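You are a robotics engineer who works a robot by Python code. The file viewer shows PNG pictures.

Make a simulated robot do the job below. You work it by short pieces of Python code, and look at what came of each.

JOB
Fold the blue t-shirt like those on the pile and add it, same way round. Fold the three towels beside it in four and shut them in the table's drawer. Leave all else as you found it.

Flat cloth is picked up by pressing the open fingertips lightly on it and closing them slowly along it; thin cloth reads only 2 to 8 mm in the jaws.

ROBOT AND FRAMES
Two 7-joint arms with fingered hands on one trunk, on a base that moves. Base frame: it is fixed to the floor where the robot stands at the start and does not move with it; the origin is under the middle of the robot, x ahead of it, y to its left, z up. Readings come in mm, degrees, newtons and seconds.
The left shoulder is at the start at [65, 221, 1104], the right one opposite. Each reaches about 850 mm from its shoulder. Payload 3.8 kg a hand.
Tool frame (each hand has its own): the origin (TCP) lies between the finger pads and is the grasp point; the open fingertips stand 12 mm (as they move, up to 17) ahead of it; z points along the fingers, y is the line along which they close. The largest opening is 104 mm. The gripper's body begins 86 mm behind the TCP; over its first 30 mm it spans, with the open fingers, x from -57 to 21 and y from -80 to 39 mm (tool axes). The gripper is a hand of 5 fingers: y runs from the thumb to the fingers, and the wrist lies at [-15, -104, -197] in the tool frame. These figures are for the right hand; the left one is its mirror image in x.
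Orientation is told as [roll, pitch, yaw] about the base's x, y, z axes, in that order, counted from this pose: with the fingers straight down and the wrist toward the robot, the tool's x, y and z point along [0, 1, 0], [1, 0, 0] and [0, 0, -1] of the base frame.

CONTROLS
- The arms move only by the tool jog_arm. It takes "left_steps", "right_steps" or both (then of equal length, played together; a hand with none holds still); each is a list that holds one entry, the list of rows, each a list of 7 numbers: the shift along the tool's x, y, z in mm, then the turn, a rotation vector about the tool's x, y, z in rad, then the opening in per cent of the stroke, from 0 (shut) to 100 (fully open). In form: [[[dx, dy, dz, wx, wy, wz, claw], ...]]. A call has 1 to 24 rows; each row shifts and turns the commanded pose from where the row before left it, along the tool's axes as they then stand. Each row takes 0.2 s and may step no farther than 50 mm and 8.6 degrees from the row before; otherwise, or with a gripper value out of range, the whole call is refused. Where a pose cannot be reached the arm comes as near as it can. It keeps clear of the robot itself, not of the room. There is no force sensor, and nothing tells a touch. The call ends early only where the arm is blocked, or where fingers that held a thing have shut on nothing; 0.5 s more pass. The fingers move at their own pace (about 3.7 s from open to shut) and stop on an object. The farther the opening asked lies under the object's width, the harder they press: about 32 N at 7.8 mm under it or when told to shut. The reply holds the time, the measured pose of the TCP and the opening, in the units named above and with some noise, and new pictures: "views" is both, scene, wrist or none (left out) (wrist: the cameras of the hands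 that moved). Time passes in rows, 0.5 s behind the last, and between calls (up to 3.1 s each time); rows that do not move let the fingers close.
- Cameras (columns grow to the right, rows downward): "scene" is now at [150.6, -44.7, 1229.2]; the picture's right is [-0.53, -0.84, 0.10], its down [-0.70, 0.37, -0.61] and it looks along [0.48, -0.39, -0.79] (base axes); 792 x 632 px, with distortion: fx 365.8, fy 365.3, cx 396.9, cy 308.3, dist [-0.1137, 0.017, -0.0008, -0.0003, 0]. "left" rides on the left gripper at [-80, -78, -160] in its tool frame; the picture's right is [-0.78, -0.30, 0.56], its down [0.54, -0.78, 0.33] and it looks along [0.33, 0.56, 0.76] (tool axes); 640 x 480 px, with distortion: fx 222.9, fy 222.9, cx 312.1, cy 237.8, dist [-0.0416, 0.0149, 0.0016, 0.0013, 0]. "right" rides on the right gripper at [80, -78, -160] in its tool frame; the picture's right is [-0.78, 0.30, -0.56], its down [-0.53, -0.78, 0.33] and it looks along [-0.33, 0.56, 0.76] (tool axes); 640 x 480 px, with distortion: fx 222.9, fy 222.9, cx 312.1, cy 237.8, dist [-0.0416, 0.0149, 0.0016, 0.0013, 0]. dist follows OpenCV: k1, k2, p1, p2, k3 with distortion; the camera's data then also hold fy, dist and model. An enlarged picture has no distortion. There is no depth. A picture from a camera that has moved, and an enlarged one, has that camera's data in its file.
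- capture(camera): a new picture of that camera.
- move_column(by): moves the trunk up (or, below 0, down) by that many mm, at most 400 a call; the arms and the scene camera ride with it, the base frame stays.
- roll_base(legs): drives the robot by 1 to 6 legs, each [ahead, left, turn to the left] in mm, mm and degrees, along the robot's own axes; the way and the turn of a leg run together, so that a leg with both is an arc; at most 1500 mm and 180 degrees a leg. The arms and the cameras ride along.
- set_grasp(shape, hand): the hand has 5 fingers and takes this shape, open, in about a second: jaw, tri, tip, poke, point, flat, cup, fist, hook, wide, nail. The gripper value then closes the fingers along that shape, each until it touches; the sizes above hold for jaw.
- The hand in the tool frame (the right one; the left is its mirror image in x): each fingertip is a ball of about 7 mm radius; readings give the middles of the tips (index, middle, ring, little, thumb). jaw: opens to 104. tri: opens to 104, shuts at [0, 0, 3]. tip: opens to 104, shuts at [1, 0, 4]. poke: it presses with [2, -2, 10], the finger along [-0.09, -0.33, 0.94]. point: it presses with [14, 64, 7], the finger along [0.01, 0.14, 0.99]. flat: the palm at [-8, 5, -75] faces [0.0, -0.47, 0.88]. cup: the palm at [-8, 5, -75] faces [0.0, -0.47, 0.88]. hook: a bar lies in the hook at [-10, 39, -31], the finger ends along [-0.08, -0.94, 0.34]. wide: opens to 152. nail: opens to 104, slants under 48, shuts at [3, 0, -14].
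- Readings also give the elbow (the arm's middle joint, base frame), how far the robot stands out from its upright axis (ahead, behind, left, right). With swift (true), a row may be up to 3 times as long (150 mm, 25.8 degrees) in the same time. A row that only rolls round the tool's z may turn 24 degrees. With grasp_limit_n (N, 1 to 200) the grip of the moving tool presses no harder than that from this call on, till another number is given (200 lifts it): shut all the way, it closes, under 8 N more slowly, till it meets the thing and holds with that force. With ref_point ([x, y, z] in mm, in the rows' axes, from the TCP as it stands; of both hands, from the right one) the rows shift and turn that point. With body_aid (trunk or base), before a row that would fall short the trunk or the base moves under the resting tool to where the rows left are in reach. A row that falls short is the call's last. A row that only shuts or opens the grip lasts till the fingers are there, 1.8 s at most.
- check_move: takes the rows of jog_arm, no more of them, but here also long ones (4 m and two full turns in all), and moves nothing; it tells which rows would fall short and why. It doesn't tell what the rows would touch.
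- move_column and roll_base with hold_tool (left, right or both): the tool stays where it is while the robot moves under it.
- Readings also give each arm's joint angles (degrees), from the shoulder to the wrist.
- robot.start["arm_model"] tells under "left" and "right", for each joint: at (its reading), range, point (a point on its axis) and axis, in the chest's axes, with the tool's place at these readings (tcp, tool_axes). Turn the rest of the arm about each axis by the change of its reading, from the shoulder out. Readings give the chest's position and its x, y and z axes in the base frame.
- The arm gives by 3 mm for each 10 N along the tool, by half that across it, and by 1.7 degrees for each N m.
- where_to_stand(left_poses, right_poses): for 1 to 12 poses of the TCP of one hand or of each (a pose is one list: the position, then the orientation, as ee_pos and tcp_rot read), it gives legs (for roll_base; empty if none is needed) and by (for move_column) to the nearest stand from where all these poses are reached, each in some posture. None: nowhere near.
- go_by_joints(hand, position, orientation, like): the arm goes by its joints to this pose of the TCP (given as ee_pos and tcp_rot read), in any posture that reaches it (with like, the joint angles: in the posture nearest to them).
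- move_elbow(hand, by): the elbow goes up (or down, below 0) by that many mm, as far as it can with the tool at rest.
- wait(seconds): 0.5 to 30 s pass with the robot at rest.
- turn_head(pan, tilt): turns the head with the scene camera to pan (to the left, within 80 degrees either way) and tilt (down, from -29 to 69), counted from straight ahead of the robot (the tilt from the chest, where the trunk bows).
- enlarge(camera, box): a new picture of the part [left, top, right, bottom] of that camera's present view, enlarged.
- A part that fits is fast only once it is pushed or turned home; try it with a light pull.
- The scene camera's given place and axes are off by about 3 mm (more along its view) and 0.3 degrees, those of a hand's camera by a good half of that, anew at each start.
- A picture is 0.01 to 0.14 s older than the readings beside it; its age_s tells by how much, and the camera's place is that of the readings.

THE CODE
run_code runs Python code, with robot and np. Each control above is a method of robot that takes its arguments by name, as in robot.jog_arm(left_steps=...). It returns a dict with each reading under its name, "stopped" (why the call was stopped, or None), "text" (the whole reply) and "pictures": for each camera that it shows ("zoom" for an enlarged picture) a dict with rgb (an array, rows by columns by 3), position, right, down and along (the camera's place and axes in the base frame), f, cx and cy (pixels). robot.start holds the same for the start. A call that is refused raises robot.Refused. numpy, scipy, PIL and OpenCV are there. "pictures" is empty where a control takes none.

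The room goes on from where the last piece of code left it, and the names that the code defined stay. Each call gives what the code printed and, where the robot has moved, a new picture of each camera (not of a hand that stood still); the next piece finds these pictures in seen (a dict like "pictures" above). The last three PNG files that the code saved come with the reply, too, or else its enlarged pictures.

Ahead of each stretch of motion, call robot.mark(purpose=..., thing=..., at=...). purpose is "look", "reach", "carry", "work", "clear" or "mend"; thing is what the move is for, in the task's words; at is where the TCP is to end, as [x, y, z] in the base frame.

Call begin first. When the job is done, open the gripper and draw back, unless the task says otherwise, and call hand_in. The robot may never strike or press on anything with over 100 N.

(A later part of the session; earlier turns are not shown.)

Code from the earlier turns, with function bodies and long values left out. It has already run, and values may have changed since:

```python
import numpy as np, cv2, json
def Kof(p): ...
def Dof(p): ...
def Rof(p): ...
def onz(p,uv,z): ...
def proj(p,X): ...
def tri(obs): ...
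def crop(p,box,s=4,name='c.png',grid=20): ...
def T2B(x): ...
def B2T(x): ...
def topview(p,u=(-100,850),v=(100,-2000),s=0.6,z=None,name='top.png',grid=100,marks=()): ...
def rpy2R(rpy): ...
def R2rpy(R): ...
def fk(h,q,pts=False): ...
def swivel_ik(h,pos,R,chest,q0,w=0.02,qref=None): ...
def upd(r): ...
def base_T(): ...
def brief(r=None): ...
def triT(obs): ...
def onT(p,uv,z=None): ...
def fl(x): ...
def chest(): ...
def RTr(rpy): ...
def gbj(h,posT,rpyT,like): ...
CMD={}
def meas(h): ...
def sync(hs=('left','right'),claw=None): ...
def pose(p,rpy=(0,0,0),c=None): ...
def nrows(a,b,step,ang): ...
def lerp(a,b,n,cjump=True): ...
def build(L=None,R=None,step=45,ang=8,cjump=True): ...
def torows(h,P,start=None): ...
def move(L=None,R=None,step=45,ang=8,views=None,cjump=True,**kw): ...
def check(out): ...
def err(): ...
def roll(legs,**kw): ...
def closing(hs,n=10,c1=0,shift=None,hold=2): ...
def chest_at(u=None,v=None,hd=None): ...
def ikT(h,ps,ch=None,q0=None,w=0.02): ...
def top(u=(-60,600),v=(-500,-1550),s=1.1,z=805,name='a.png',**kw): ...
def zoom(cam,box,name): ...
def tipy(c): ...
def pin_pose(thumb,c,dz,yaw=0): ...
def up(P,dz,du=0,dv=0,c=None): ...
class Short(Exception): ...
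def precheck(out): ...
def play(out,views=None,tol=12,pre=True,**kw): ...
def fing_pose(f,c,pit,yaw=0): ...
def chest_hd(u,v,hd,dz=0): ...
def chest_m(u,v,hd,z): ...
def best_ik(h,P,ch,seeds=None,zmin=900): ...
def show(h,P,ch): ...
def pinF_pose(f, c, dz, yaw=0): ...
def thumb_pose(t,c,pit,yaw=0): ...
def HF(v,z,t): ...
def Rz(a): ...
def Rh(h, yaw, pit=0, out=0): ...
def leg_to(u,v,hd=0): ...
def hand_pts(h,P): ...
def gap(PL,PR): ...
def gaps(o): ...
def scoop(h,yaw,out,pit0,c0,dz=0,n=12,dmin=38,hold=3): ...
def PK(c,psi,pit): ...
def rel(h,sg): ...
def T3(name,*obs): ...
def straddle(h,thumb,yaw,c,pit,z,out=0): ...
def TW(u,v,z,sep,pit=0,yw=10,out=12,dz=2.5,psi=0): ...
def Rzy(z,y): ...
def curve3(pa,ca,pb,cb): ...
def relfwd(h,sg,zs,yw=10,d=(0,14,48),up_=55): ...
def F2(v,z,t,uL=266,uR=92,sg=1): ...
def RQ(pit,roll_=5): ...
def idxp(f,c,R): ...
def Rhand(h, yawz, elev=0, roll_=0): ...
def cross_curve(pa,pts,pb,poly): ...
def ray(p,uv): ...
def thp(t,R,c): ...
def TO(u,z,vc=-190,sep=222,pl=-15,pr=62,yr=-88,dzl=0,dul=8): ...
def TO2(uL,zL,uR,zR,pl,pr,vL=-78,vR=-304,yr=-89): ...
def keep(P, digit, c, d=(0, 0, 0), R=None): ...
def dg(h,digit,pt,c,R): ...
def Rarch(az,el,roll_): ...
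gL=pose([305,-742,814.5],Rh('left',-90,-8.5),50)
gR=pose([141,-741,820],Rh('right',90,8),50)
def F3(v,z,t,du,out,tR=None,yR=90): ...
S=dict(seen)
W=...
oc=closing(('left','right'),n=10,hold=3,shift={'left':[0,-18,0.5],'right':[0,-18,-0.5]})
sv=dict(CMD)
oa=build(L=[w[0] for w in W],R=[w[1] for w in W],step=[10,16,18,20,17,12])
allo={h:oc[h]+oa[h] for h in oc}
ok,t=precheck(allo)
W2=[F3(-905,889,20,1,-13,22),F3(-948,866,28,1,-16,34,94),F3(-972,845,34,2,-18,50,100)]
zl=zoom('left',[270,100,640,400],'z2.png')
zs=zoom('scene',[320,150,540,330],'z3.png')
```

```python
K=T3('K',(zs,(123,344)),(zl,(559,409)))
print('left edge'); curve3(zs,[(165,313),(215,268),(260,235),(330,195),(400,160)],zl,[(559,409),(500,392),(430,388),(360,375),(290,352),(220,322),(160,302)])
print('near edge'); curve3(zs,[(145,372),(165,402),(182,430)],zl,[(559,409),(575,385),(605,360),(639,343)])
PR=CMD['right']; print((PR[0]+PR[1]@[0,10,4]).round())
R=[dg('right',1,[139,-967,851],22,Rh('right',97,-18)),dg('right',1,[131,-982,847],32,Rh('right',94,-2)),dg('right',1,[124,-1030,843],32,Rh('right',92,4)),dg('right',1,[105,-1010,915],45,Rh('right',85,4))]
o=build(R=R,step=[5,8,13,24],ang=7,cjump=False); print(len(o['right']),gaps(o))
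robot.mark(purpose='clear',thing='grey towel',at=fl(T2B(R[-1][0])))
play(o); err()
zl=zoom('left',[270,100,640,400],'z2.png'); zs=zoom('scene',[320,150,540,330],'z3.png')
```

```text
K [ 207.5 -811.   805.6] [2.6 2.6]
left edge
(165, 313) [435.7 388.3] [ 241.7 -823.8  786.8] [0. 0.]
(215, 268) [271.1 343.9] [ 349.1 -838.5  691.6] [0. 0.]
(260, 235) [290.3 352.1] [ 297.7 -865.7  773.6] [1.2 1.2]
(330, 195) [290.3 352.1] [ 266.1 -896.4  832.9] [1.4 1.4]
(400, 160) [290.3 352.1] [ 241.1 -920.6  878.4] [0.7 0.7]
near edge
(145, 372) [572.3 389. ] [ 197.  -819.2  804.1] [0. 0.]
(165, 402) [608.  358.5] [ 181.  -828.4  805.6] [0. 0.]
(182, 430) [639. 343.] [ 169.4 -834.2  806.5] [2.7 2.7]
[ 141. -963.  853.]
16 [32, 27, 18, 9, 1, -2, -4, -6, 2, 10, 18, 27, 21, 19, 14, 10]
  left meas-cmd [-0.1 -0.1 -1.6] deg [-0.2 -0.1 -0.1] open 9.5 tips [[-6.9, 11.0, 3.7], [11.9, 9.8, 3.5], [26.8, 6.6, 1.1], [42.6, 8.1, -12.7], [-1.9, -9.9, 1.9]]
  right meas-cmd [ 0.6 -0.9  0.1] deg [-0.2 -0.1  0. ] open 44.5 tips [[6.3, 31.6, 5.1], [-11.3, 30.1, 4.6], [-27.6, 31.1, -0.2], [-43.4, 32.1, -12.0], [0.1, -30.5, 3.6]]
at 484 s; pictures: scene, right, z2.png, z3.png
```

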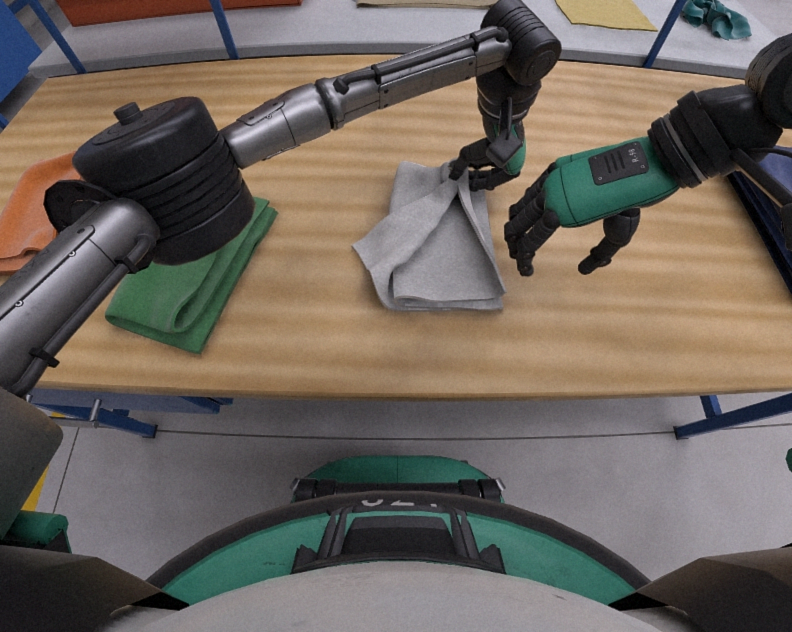

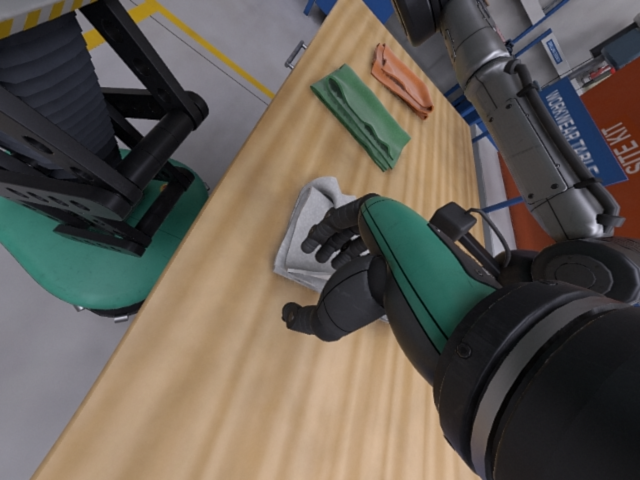

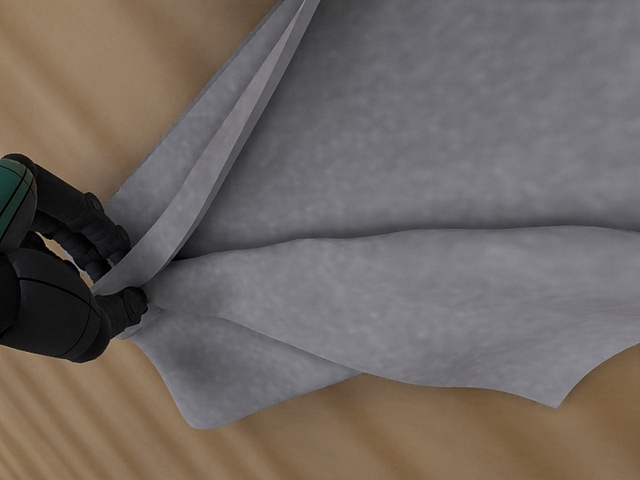

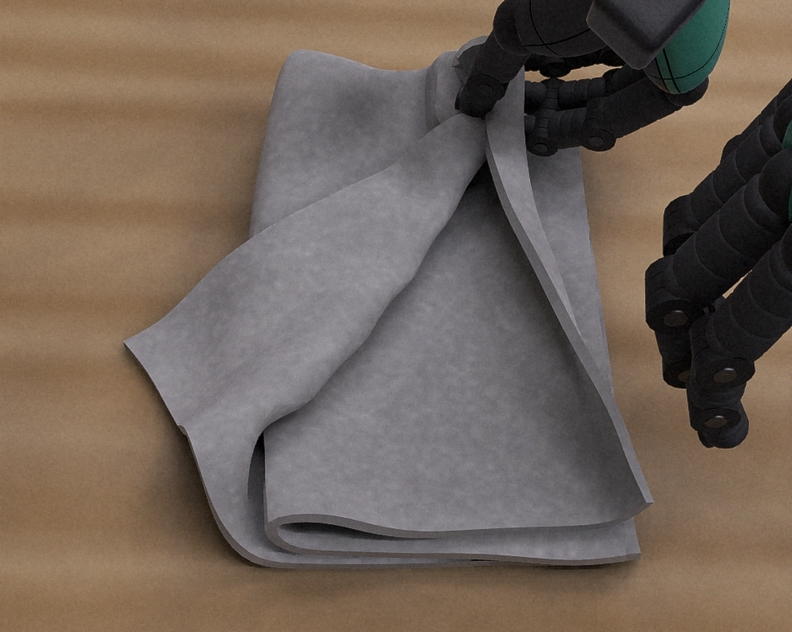

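```python
PL=CMD['left']; print((PL[0]+PL[1]@[0,-8,3]).round())
PR=CMD['right']
L=[dg('left',-1,[307,-968,847],22,Rh('left',-90,16,-14)),dg('left',-1,[307,-982,846],32,Rh('left',-90,2,-12)),dg('left',-1,[307,-1020,843],32,Rh('left',-88,-4,-10)),dg('left',-1,[325,-1005,915],42,Rh('left',-85,-6,-8)),pose([365,-800,965],Rh('left',-80,-12,-5),55),pose([340,-620,960],Rh('left',-80,-15,-5),55)]
pK=pose([188,-838,885],Rh('right',58,8),45)
R=[PR,PR,up(PR,0,du=-12),up(PR,5,du=-20),pose([100,-1010,925],Rh('right',78,4),45),pK]
o=build(L=L,R=R,step=[5,8,13,24,45,36],ang=7,cjump=False); print(len(o['left']),gaps(o),precheck(o)[1][:200])
```

```text
[ 308. -964.  845.]
26 [17, 23, 30, 37, 42, 46, 51, 47, 44, 42, 52, 65, 75, 85, 113, 143, 175, 201, 223, 247, 235, 223, 212, 202, 193, 186] every row is in reach
left fingertips at the last pose, as now bent (base frame): [[647.0, -758.0, 957.0], [665.0, -761.0, 958.0], [681.0, -761.0, 960.0], [697.0, -762.0, 974.0], [657.0, -739.0, 952.0
at 484 s; pictures: scene
```

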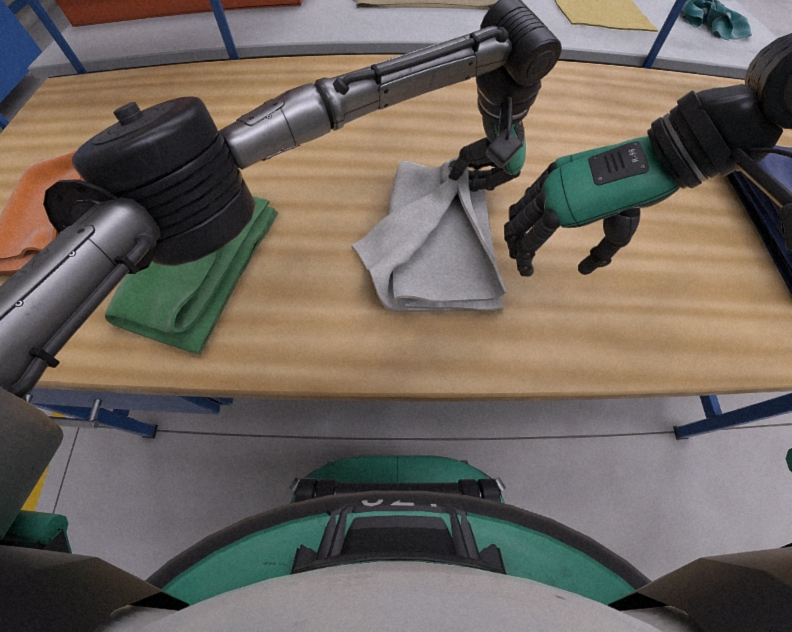

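```python
robot.mark(purpose='mend',thing='grey towel',at=fl(T2B(pK[0])))
play(o); brief()
zr=zoom('right',[200,170,420,390],'z1.png'); zl=zoom('left',[330,110,530,260],'z2.png'); zs=zoom('scene',[320,150,540,330],'z3.png')
```

```text
t 489.9 stopped None base(T) [-254.5 -878.6    0.3] chest z 1118.3
  left T [ 341.  -619.8  957.1] rpyT [  4.9 -15.3 -79.9] open 56.1 q [ 72.  49. -40.  70. 109. -83. -67.] elb [  -5. -448. 1033.]
  right T [ 188.1 -838.4  884.1] rpyT [ 0.1  8.3 57.9] open 45.2 q [ 68.  25. -60. 111.  59. -85.  14.] elb [   49. -1196.   976.]
at 490 s; pictures: scene, right, left, z1.png, z2.png, z3.png
```

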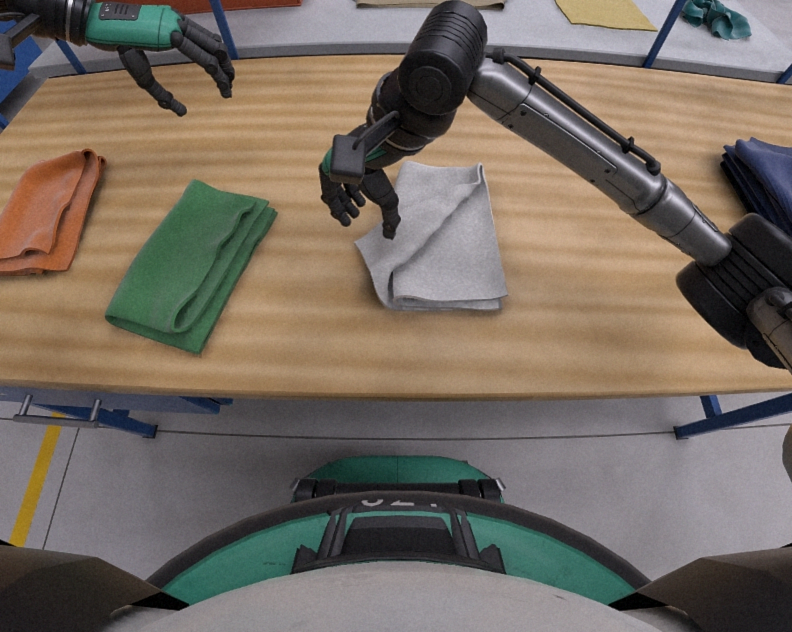

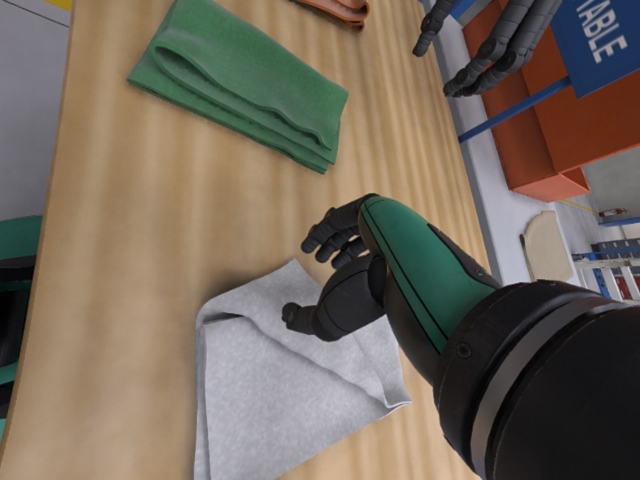

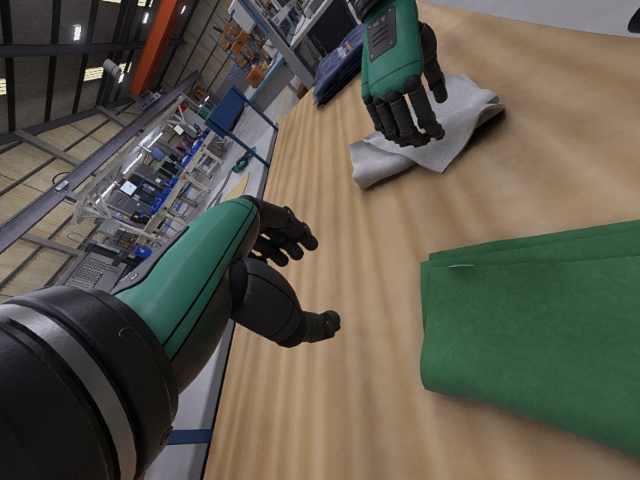

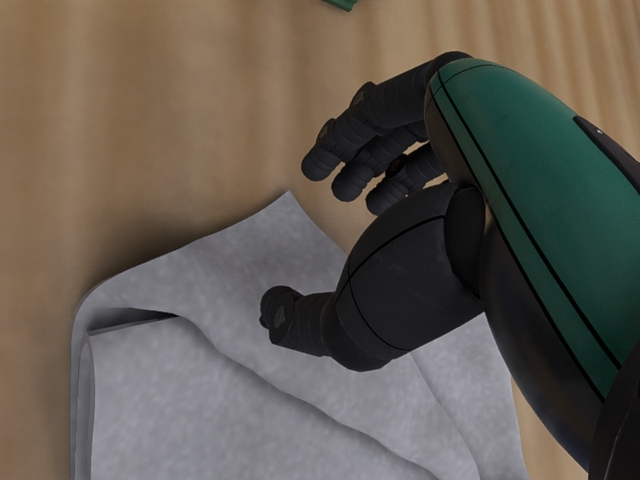

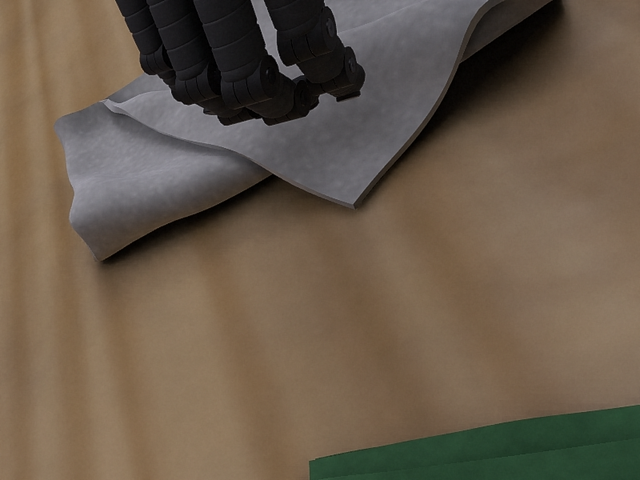

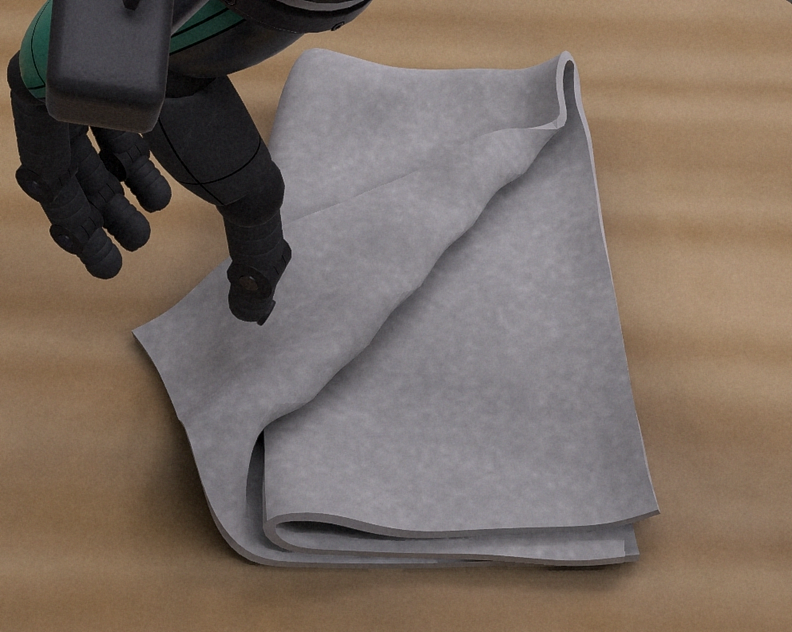

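```python
K=T3('K',(zs,(133,331)),(zl,(354,205)),(zr,(289,191)))
print('left edge'); curve3(zs,[(165,310),(200,282),(225,263),(290,220),(380,185)],zl,[(354,205),(315,193),(275,174),(235,155),(190,141),(150,128),(120,108)])
print('near edge'); curve3(zs,[(150,360),(168,392),(183,425),(195,470),(215,520)],zl,[(354,205),(385,170),(420,128),(450,80),(465,35),(485,5)])
print('near edge R'); curve3(zs,[(150,360),(168,392),(183,425),(195,470),(215,520)],zr,[(289,191),(255,215),(215,232),(170,250),(125,270),(90,290),(74,320)]);
```

```text
K [ 213.4 -812.9  812.6] [2.3 0.6 2.4]
left edge
(165, 310) [325.4 196.2] [ 221.5 -827.8  814.1] [0.2 0.2]
(200, 282) [291.9 182. ] [ 230.7 -842.4  821. ] [0.2 0.2]
(225, 263) [270.7 172. ] [ 236.7 -852.8  825.8] [0.1 0.1]
(290, 220) [223.7 151.5] [ 251.5 -879.5  834.9] [0.2 0.2]
(380, 185) [176.8 136.7] [ 270.2 -917.3  836.2] [0.1 0.1]
near edge
(150, 360) [385.  170.1] [ 195.8 -822.8  813.9] [0. 0.]
(168, 392) [416.1 132.6] [ 178.  -831.3  816.8] [0. 0.]
(183, 425) [477.1  16.8] [ 142.3 -840.8  847.1] [0. 0.]
(195, 470) [485.   5.] [ 132.2 -847.9  840.8] [5.1 5.1]
(215, 520) [485.   5.] [ 123.8 -857.9  829.1] [11.1 11.1]
near edge R
(150, 360) [251.5 216.5] [ 183.7 -825.   830.3] [0. 0.]
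(168, 392) [167.7 251. ] [ 130.4 -838.9  884.9] [0. 0.]
(183, 425) [113.  276.9] [ 112.3 -845.2  892.5] [0. 0.]
(195, 470) [103.6 282.2] [ 112.7 -847.4  864.2] [0. 0.]
(215, 520) [ 86.2 297.1] [ 109.5 -853.1  835.3] [0.1 0.1]
at 490 s; pictures: none, as the robot has not moved
```

```python
yw=116; n_in=-(Rz(yw)@[1,0,0])
tK=np.array([197,-860,839.]); Hh=24.5
def sc(c,dz=0,d=None):
    d=max(2*tipy(c),35); Rr=Rh('right',yw,np.degrees(np.arcsin(Hh/d)))
    return (tK+[0,0,dz]-Rr@[0,-d/2,3.0],Rr,c)
g=sc(44); print([(g[0]+g[1]@t).round() for t in ([6,30,4],[-11,30,4],[-28,30,0])])
ch=chest_at(); show('right',g,ch); show('right',sc(0),ch)
eK=pose([128,-966,846],Rh('right',15,-42),0); show('right',eK,ch)
o=build(R=[sc(44,24),sc(44,8),g],step=[16,10,4],ang=8.4); print(len(o['right']),gaps(o))
play(o); err()
zr=zoom('right',[220,190,380,350],'z1.png'); zl=zoom('left',[380,80,530,200],'z2.png')
```

```text
[array([ 168., -814.,  814.]), array([ 183., -806.,  814.]), array([ 198., -797.,  817.])]
   right [ 184. -834.  829.] [  0.  24. 116.] margin 39 q [ 95.  16. -93.  91.  93. -75. -42.] elb [   94. -1150.  1082.]
   right [ 191. -847.  829.] [  0.  44. 116.] margin 29 q [ 100.    6. -100.   87.   86.  -86.  -34.] elb [  100. -1098.  1103.]
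   right [ 128. -966.  846.] [ -0. -42.  15.] margin -68 q [  56.   64. -104.  144.  -50.  -74.  100.] elb [  -86. -1347.   997.]
12 [183, 180, 179, 176, 173, 170, 169, 168, 169, 170, 170, 171]
  left meas-cmd [ 1.1  0.7 -3.2] deg [-0.2  0.1  0.1] open 56.1 tips [[-5.7, 34.8, 4.6], [11.3, 35.5, 4.0], [27.9, 36.4, 1.3], [42.3, 38.1, -11.6], [-0.9, -35.8, 3.3]]
  right meas-cmd [ 0.2 -0.4 -1. ] deg [-0.2  0.1 -0.1] open 44.9 tips [[5.6, 30.0, 4.9], [-11.3, 30.1, 4.6], [-27.6, 31.1, -0.2], [-43.4, 32.1, -12.0], [0.1, -30.5, 3.6]]
at 493 s; pictures: scene, right, z1.png, z2.png
```

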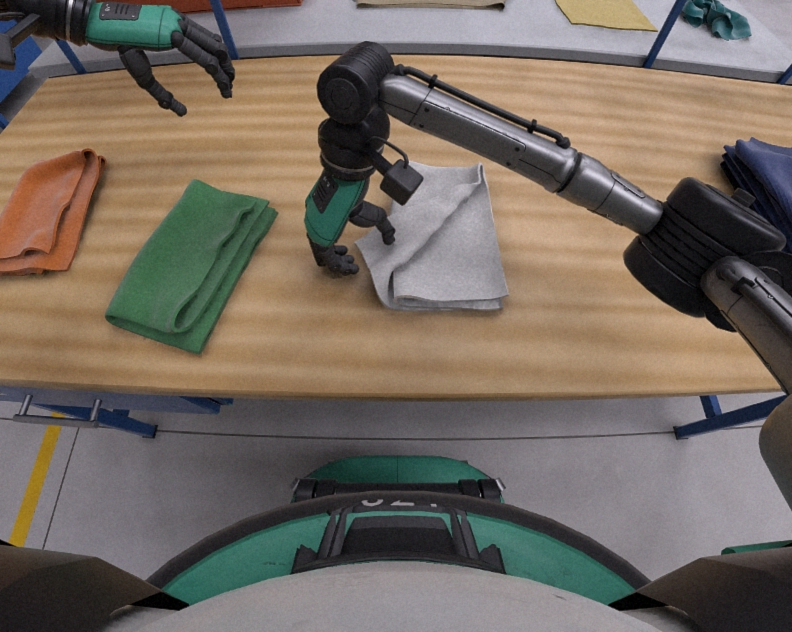

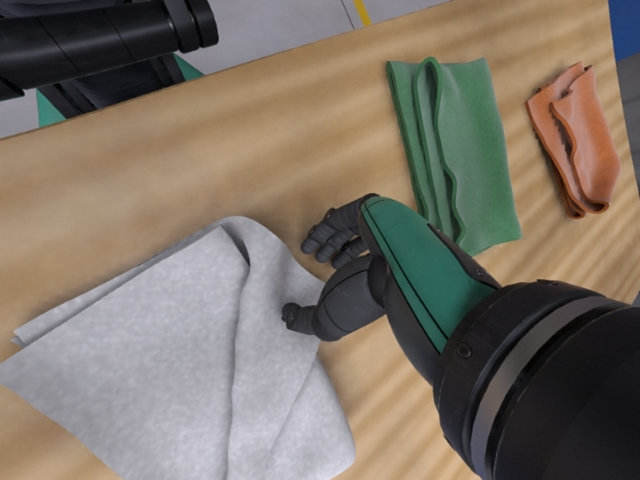

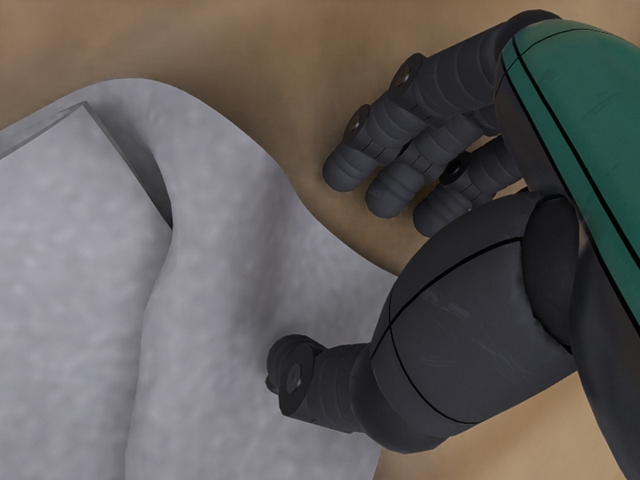

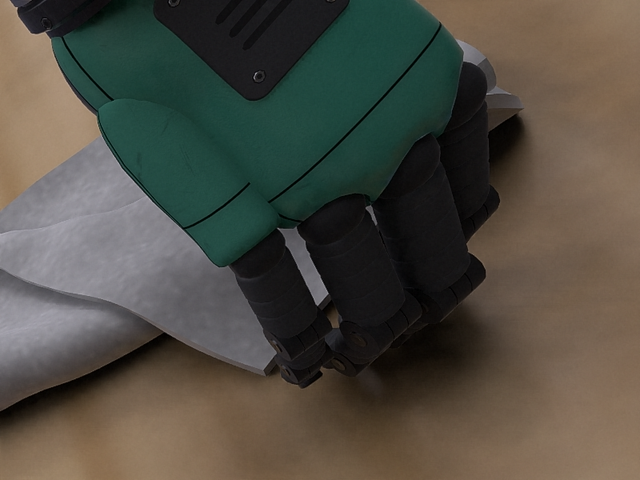

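```python
oc={'right':[sc(c,dz=-0.5) for c in np.linspace(44,0,12)[1:]]}; oc['right']+= [oc['right'][-1]]*3
play(oc,grasp_limit_n=15); err()
zr=zoom('right',[220,190,380,350],'z1.png'); zl=zoom('left',[380,80,530,200],'z2.png'); zs=zoom('scene',[320,190,460,320],'z3.png')
c=chest_at(u=-375)
show('right',CMD['right'],c)
for yw_,pt in ((15,-42),(28,-42),(40,-42)): show('right',pose([128,-966,846],Rh('right',yw_,pt),0),c)
```

```text
left meas-cmd [ 1.1  0.7 -3.2] deg [-0.2  0.1  0.1] open 56.1 tips [[-5.7, 34.8, 4.6], [11.3, 35.5, 4.0], [27.9, 36.4, 1.3], [42.3, 38.1, -11.6], [-0.9, -35.8, 3.3]]
  right meas-cmd [ 0.1 -0.9 -1.1] deg [-0.2  0.2 -0. ] open 2.4 tips [[6.2, 8.1, 4.4], [-10.6, 5.1, 3.0], [-26.4, 3.3, 0.5], [-42.9, 5.6, -12.4], [0.0, 0.8, -1.3]]
   right [ 191. -847.  828.] [  0.  44. 116.] margin 17 q [ 95.  -6. -95.  50.  82. -87. -59.] elb [  -28. -1039.  1081.]
   right [ 128. -966.  846.] [ -0. -42.  15.] margin 13 q [ 34.  56. -60. 131. -30. -51.  82.] elb [ -225. -1325.   947.]
   right [ 128. -966.  846.] [  0. -42.  28.] margin 16 q [ 35.  63. -57. 128. -27. -32.  83.] elb [ -234. -1346.   975.]
   right [ 128. -966.  846.] [ -0. -42.  40.] margin 20 q [ 34.  65. -54. 124. -21. -13.  79.] elb [ -238. -1353.   987.]
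at 497 s; pictures: scene, right, z1.png, z2.png, z3.png
```

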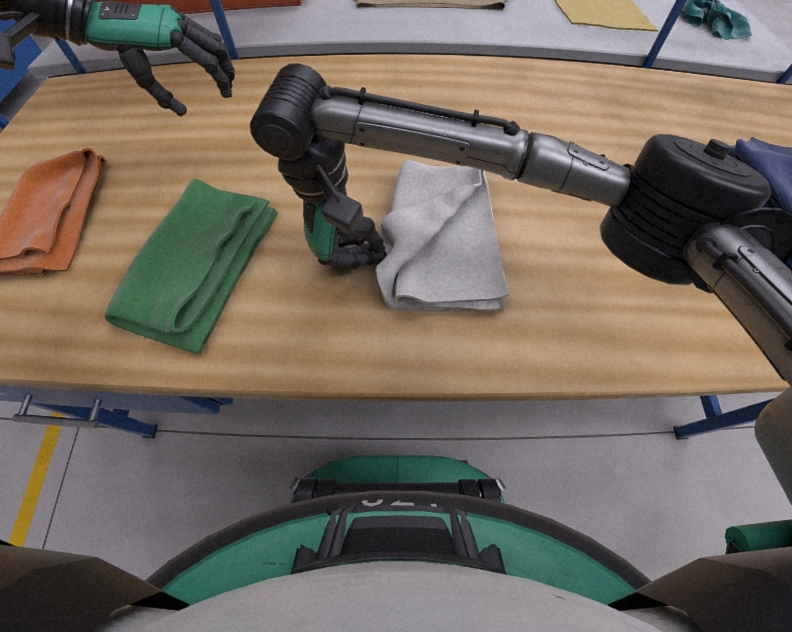

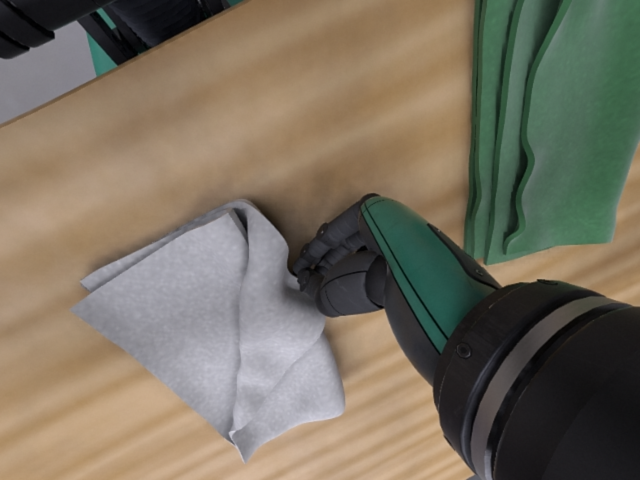

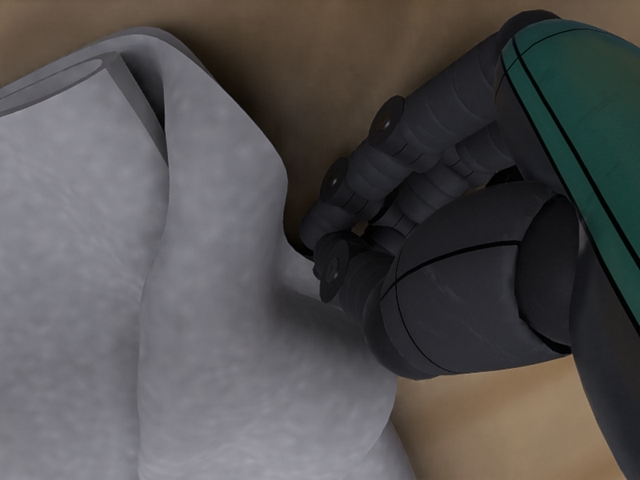

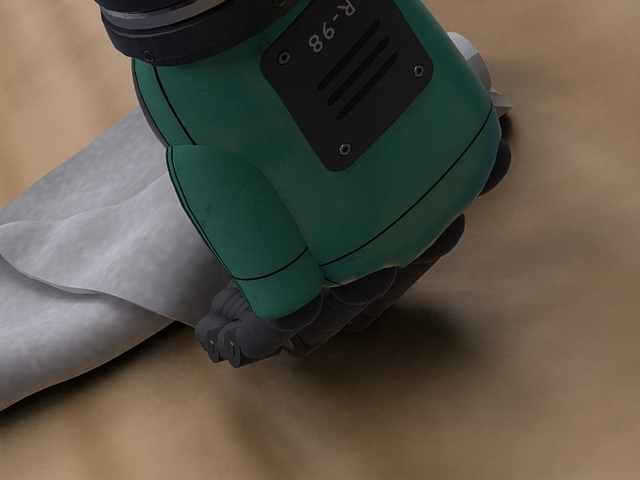

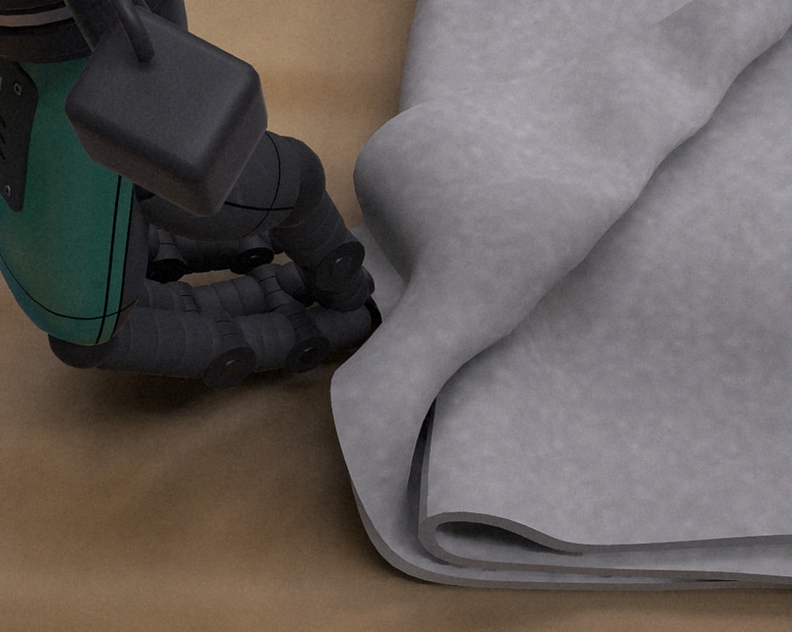

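```python
P=CMD['right']
b1=keep(P,1,20,(-7,14,2)); b2=pose([185,-815,862],Rh('right',100,36),40); b3=pose([232,-812,880],Rh('right',55,25),45)
o=build(R=[b1,b2,b3],step=[8,18,22],ang=8.4,cjump=False); print(len(o['right']),gaps(o))
robot.mark(purpose='mend',thing='grey towel',at=fl(T2B(b3[0])))
play(o); err()
zr=zoom('right',[200,200,400,400],'z1.png'); zl=zoom('left',[345,70,525,210],'z2.png'); zs=zoom('scene',[320,170,480,320],'z3.png')
```

```text
11 [155, 154, 151, 144, 138, 132, 127, 123, 121, 121, 122]
  left meas-cmd [ 1.   0.5 -3.2] deg [-0.2  0.1  0.1] open 56.1 tips [[-5.7, 34.8, 4.6], [11.3, 35.5, 4.0], [27.9, 36.4, 1.3], [42.3, 38.1, -11.6], [-0.9, -35.8, 3.3]]
  right meas-cmd [ 0.9 -0.5 -1. ] deg [-0.1  0.2 -0.2] open 45.6 tips [[6.5, 29.9, 3.9], [-11.5, 31.4, 3.8], [-28.1, 30.9, -0.6], [-42.0, 31.8, -12.0], [-0.5, -30.8, 3.2]]
at 499 s; pictures: scene, right, z1.png, z2.png, z3.png
```

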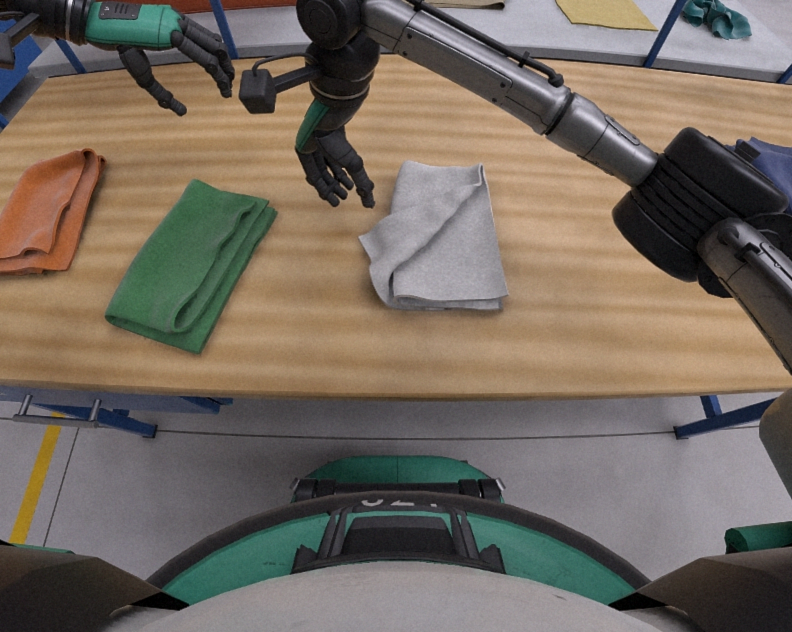

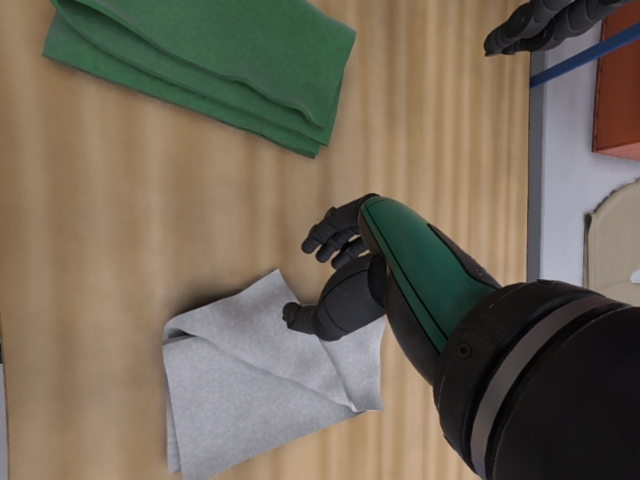

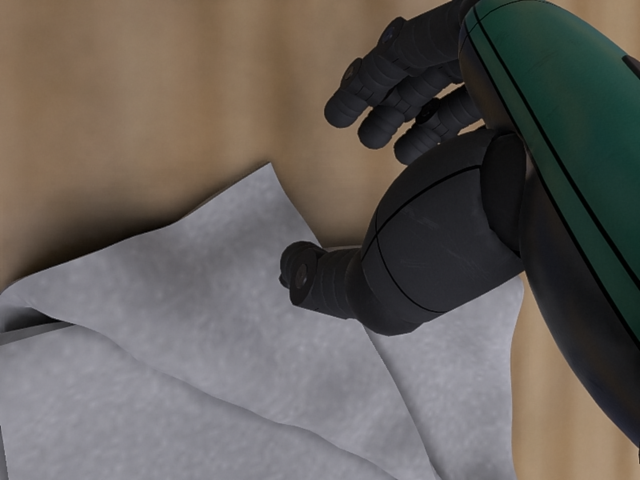

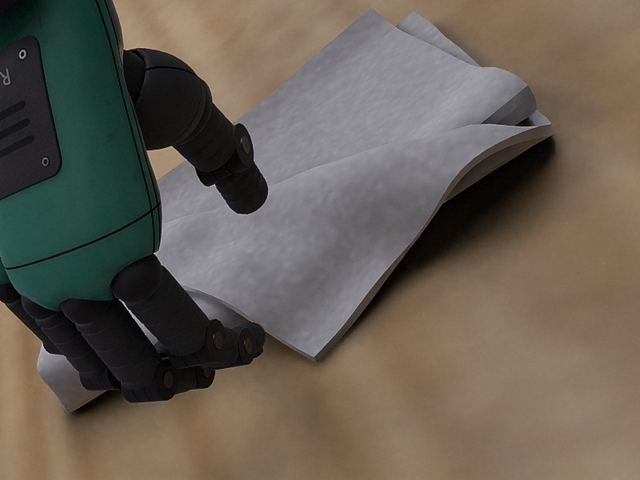

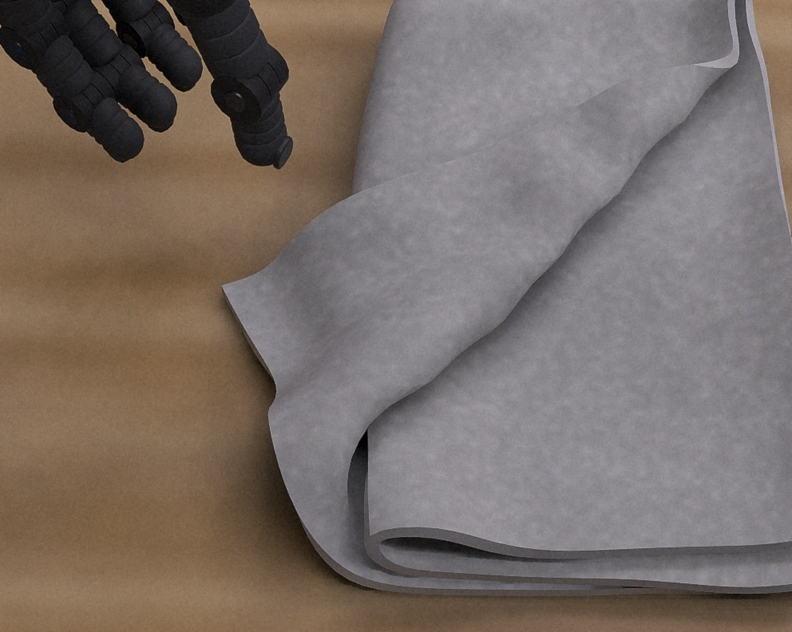

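```python
K=T3('K',(zs,(222,287)),(zl,(316,358)),(zr,(271,162)))
print('near edge'); curve3(zs,[(245,335),(270,378),(270,420),(280,470),(300,520),(335,570)],zl,[(316,358),(350,320),(385,272),(420,228),(445,198),(465,168),(500,143),(548,126)])
print('fold line',[onT(zs,uv,838).round() for uv in ((370,422),(440,372),(520,305),(620,190),(735,65))])
print('closed fold',[onT(zs,uv,822).round() for uv in ((365,545),(367,440),(354,185))])
def rod(t,az,el,c=62): 
    Rr=Rh('right',az,-(90-el)); return (np.array(t,float)-Rr@[0,-tipy(c),3.0],Rr,c)
Wd=[rod([118,-836,822],-12,44),rod([196,-850,816],-12,44),rod([198,-856,850],-16,42),rod([196,-885,880],-18,40),rod([186,-940,868],-8,40),rod([174,-990,851],4,40),rod([168,-1035,849],12,42)]
c=chest_at(u=-378)
for P in Wd: show('right',P,c)
```

```text
K [ 222.6 -816.7  811.4] [2.7 2.  3.9]
near edge
(245, 335) [364.8 299.7] [ 195.1 -829.   818.9] [0. 0.]
(270, 378) [404.1 248. ] [ 173.6 -838.5  824.9] [0.1 0.1]
(270, 420) [460.8 174.3] [ 147.2 -840.7  840.6] [0. 0.]
(280, 470) [505.5 141.1] [ 129.9 -844.3  839.9] [0. 0.]
(300, 520) [537.4 129.8] [ 117.7 -850.3  831.5] [0.1 0.1]
(335, 570) [548. 126.] [ 108.6 -861.7  820. ] [1.9 1.9]
fold line [array([ 148., -871.,  838.]), array([ 167., -892.,  838.]), array([ 193., -918.,  838.]), array([ 241., -953.,  838.]), array([ 298., -997.,  838.])]
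closed fold [array([ 114., -870.,  822.]), array([ 152., -870.,  822.]), array([ 257., -864.,  822.])]
   right [ 143. -841.  853.] [  0. -46. -12.] margin 12 q [  62.   14.  -90.  105.  -32. -103.   91.] elb [  -90. -1140.   929.]
   right [ 221. -855.  847.] [  0. -46. -12.] margin 26 q [ 61.  14. -82.  93. -31. -89.  90.] elb [  -89. -1139.   930.]
   right [ 221. -863.  881.] [  0. -48. -16.] margin 22 q [ 61.  12. -78.  95. -34. -93.  86.] elb [  -88. -1132.   930.]
   right [ 218. -892.  912.] [ -0. -50. -18.] margin 20 q [ 60.  16. -75. 101. -36. -95.  82.] elb [  -92. -1152.   929.]
   right [ 209. -943.  900.] [  0. -50.  -8.] margin 30 q [ 54.  33. -71. 114. -34. -81.  83.] elb [ -129. -1234.   930.]
   right [ 197. -988.  883.] [  0. -50.   4.] margin 23 q [ 40.  48. -58. 121. -35. -58.  84.] elb [ -197. -1296.   930.]
   right [  192. -1030.   880.] [  0. -48.  12.] margin 21 q [ 23.  53. -37. 123. -27. -38.  76.] elb [ -252. -1321.   930.]
at 499 s; pictures: none, as the robot has not moved
```

```python
robot.mark(purpose='mend',thing='grey towel',at=fl(T2B(Wd[1][0])))
r=roll([leg_to(-378,-878,0)]); brief()
W1=[rod([105,-812,850],-14,44),rod([124,-828,821],-14,44),rod([150,-847,818],-14,44),rod([192,-851,817],-14,44)]
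o=build(R=W1,step=[25,16,12,12],ang=8.4); print(len(o['right']),gaps(o),precheck(o)[1][:200])
print([ (P[0]+P[1]@[0,-tipy(62),3]).round() for P in o['right'][:12]])
```

```text
t 501.2 stopped None base(T) [-385.1 -880.     0.3] chest z 1117.7
  left T [ 216.1 -622.2  956.8] rpyT [  4.9 -15.2 -80.3] open 56.1 q [ 73.  50. -42.  70. 110. -83. -67.] elb [-130. -446. 1036.]
  right T [ 106.8 -814.2  878.3] rpyT [-0.  25.2 54.7] open 45.6 q [ 82.   8. -68.  82.  66. -94.  11.] elb [  -40. -1114.  1026.]
22 [130, 139, 146, 150, 154, 158, 162, 166, 169, 172, 174, 176, 179, 183, 184, 180, 176, 172, 164, 156, 149, 142] every row is in reach
right fingertips at the last pose, as now bent (base frame): [[471.0, -928.0, 867.0], [461.0, -942.0, 867.0], [449.0, -954.0, 870.0], [434.0, -960.0, 879.0], [433.0, -907.0, 823.
[array([  83., -843.,  889.]), array([  82., -842.,  885.]), array([  81., -839.,  882.]), array([  81., -837.,  878.]), array([  82., -834.,  874.]), array([  83., -831.,  870.]), array([  85., -828.,  866.]), array([  88., -825.,  862.]), array([  91., -822.,  858.]), array([  95., -818.,  855.]), array([ 100., -815.,  852.]), array([ 105., -812.,  850.])]
at 501 s; pictures: scene, right, left
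```

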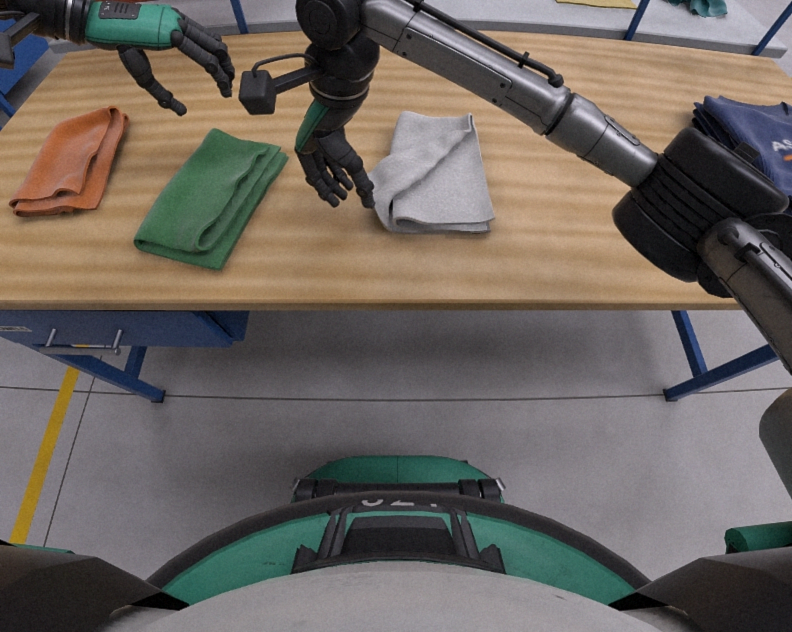

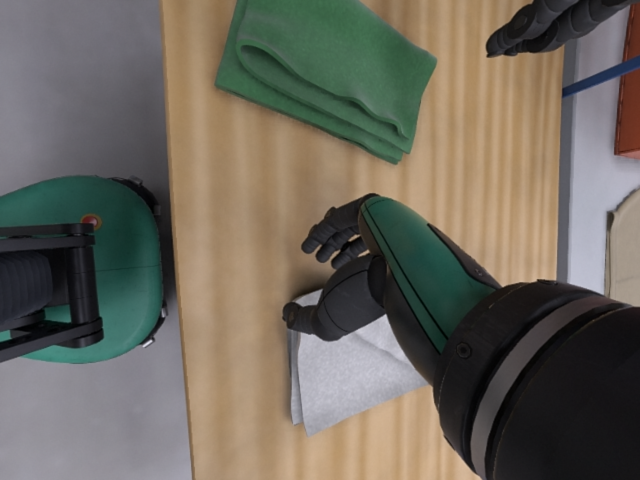

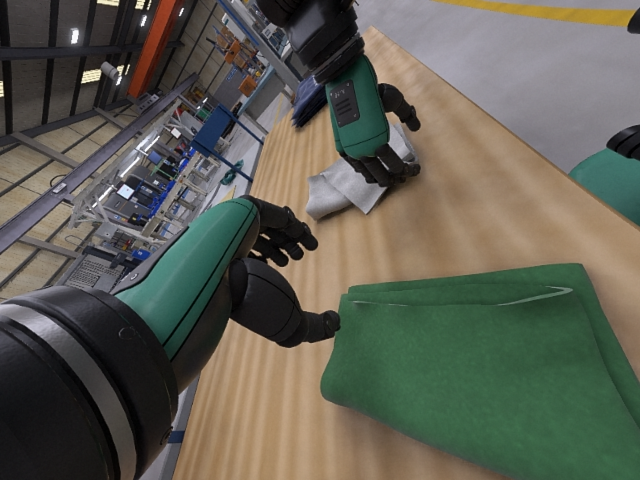

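```python
play(o); err()
zr=zoom('right',[200,200,400,400],'z1.png'); zl=zoom('left',[290,110,450,240],'z2.png')
```

```text
left meas-cmd [-0.6 -0.2  0.1] deg [0. 0. 0.] open 56.1 tips [[-5.7, 34.8, 4.6], [11.3, 35.5, 4.0], [27.9, 36.4, 1.3], [42.3, 38.1, -11.6], [-0.9, -35.8, 3.3]]
  right meas-cmd [-0.4 -0.6  0.6] deg [ 0.  -0.2  0.1] open 64.6 tips [[6.5, 39.3, 4.1], [-10.8, 39.6, 4.1], [-27.9, 39.8, -0.3], [-42.1, 41.1, -12.8], [-0.2, -40.7, 3.5]]
at 506 s; pictures: scene, right, z1.png, z2.png
```

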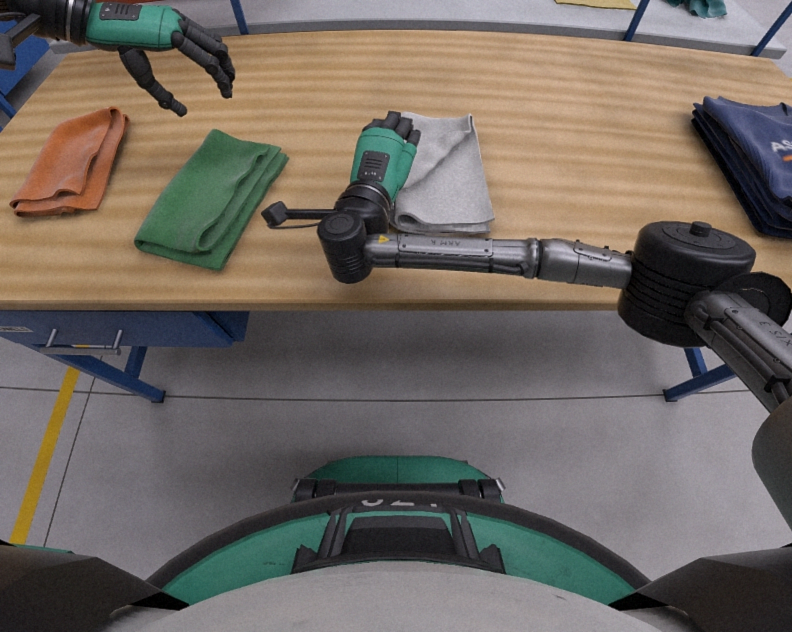

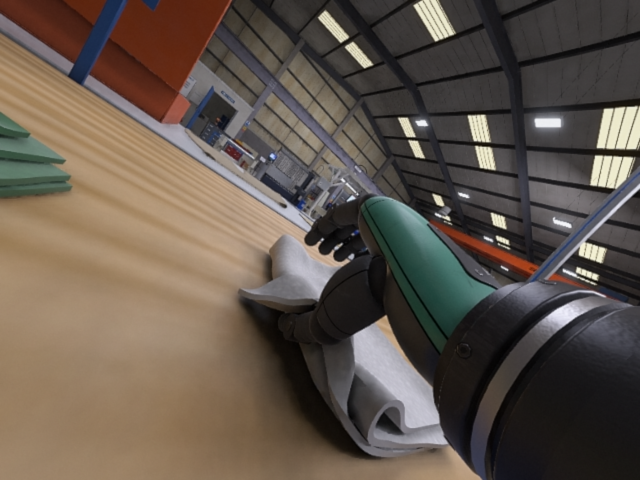

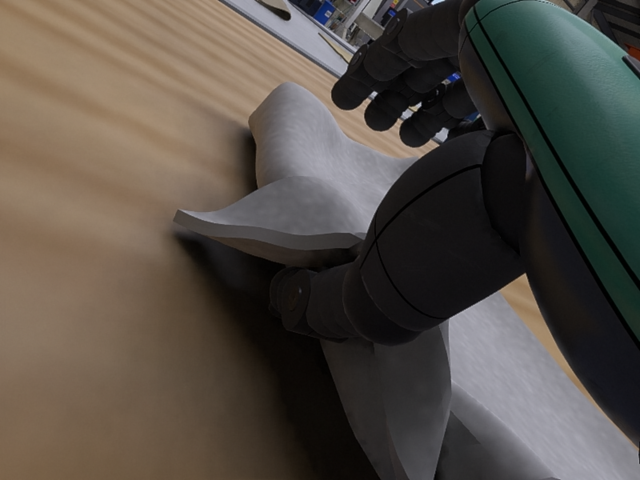

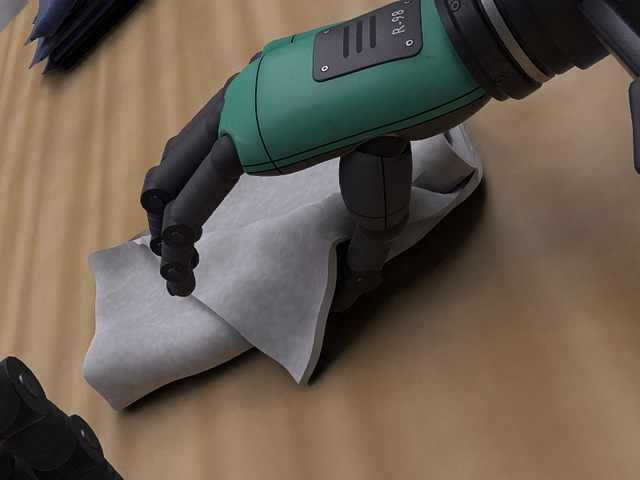

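```python
W2=[rod([204,-853,836],-16,38),rod([208,-866,862],-20,33),rod([204,-898,872],-18,32)]
o=build(R=W2,step=12,ang=6); print(len(o['right']),gaps(o))
robot.mark(purpose='mend',thing='grey towel',at=fl(T2B(W2[-1][0])))
play(o); err()
zr=zoom('right',[200,200,400,400],'z1.png'); zl=zoom('left',[280,100,440,230],'z2.png')
```

```text
8 [137, 132, 130, 127, 125, 134, 144, 154]
  left meas-cmd [-0.5 -0.2  0.3] deg [0. 0. 0.] open 56.1 tips [[-5.7, 34.8, 4.6], [11.3, 35.5, 4.0], [27.9, 36.4, 1.3], [42.3, 38.1, -11.6], [-0.9, -35.8, 3.3]]
  right meas-cmd [-0.4 -0.6  0.3] deg [-0.1 -0.1  0.1] open 64.6 tips [[6.5, 39.3, 4.1], [-10.8, 39.6, 4.1], [-27.9, 39.8, -0.3], [-42.1, 41.1, -12.8], [-0.2, -40.7, 3.5]]
at 509 s; pictures: scene, right, z1.png, z2.png
```

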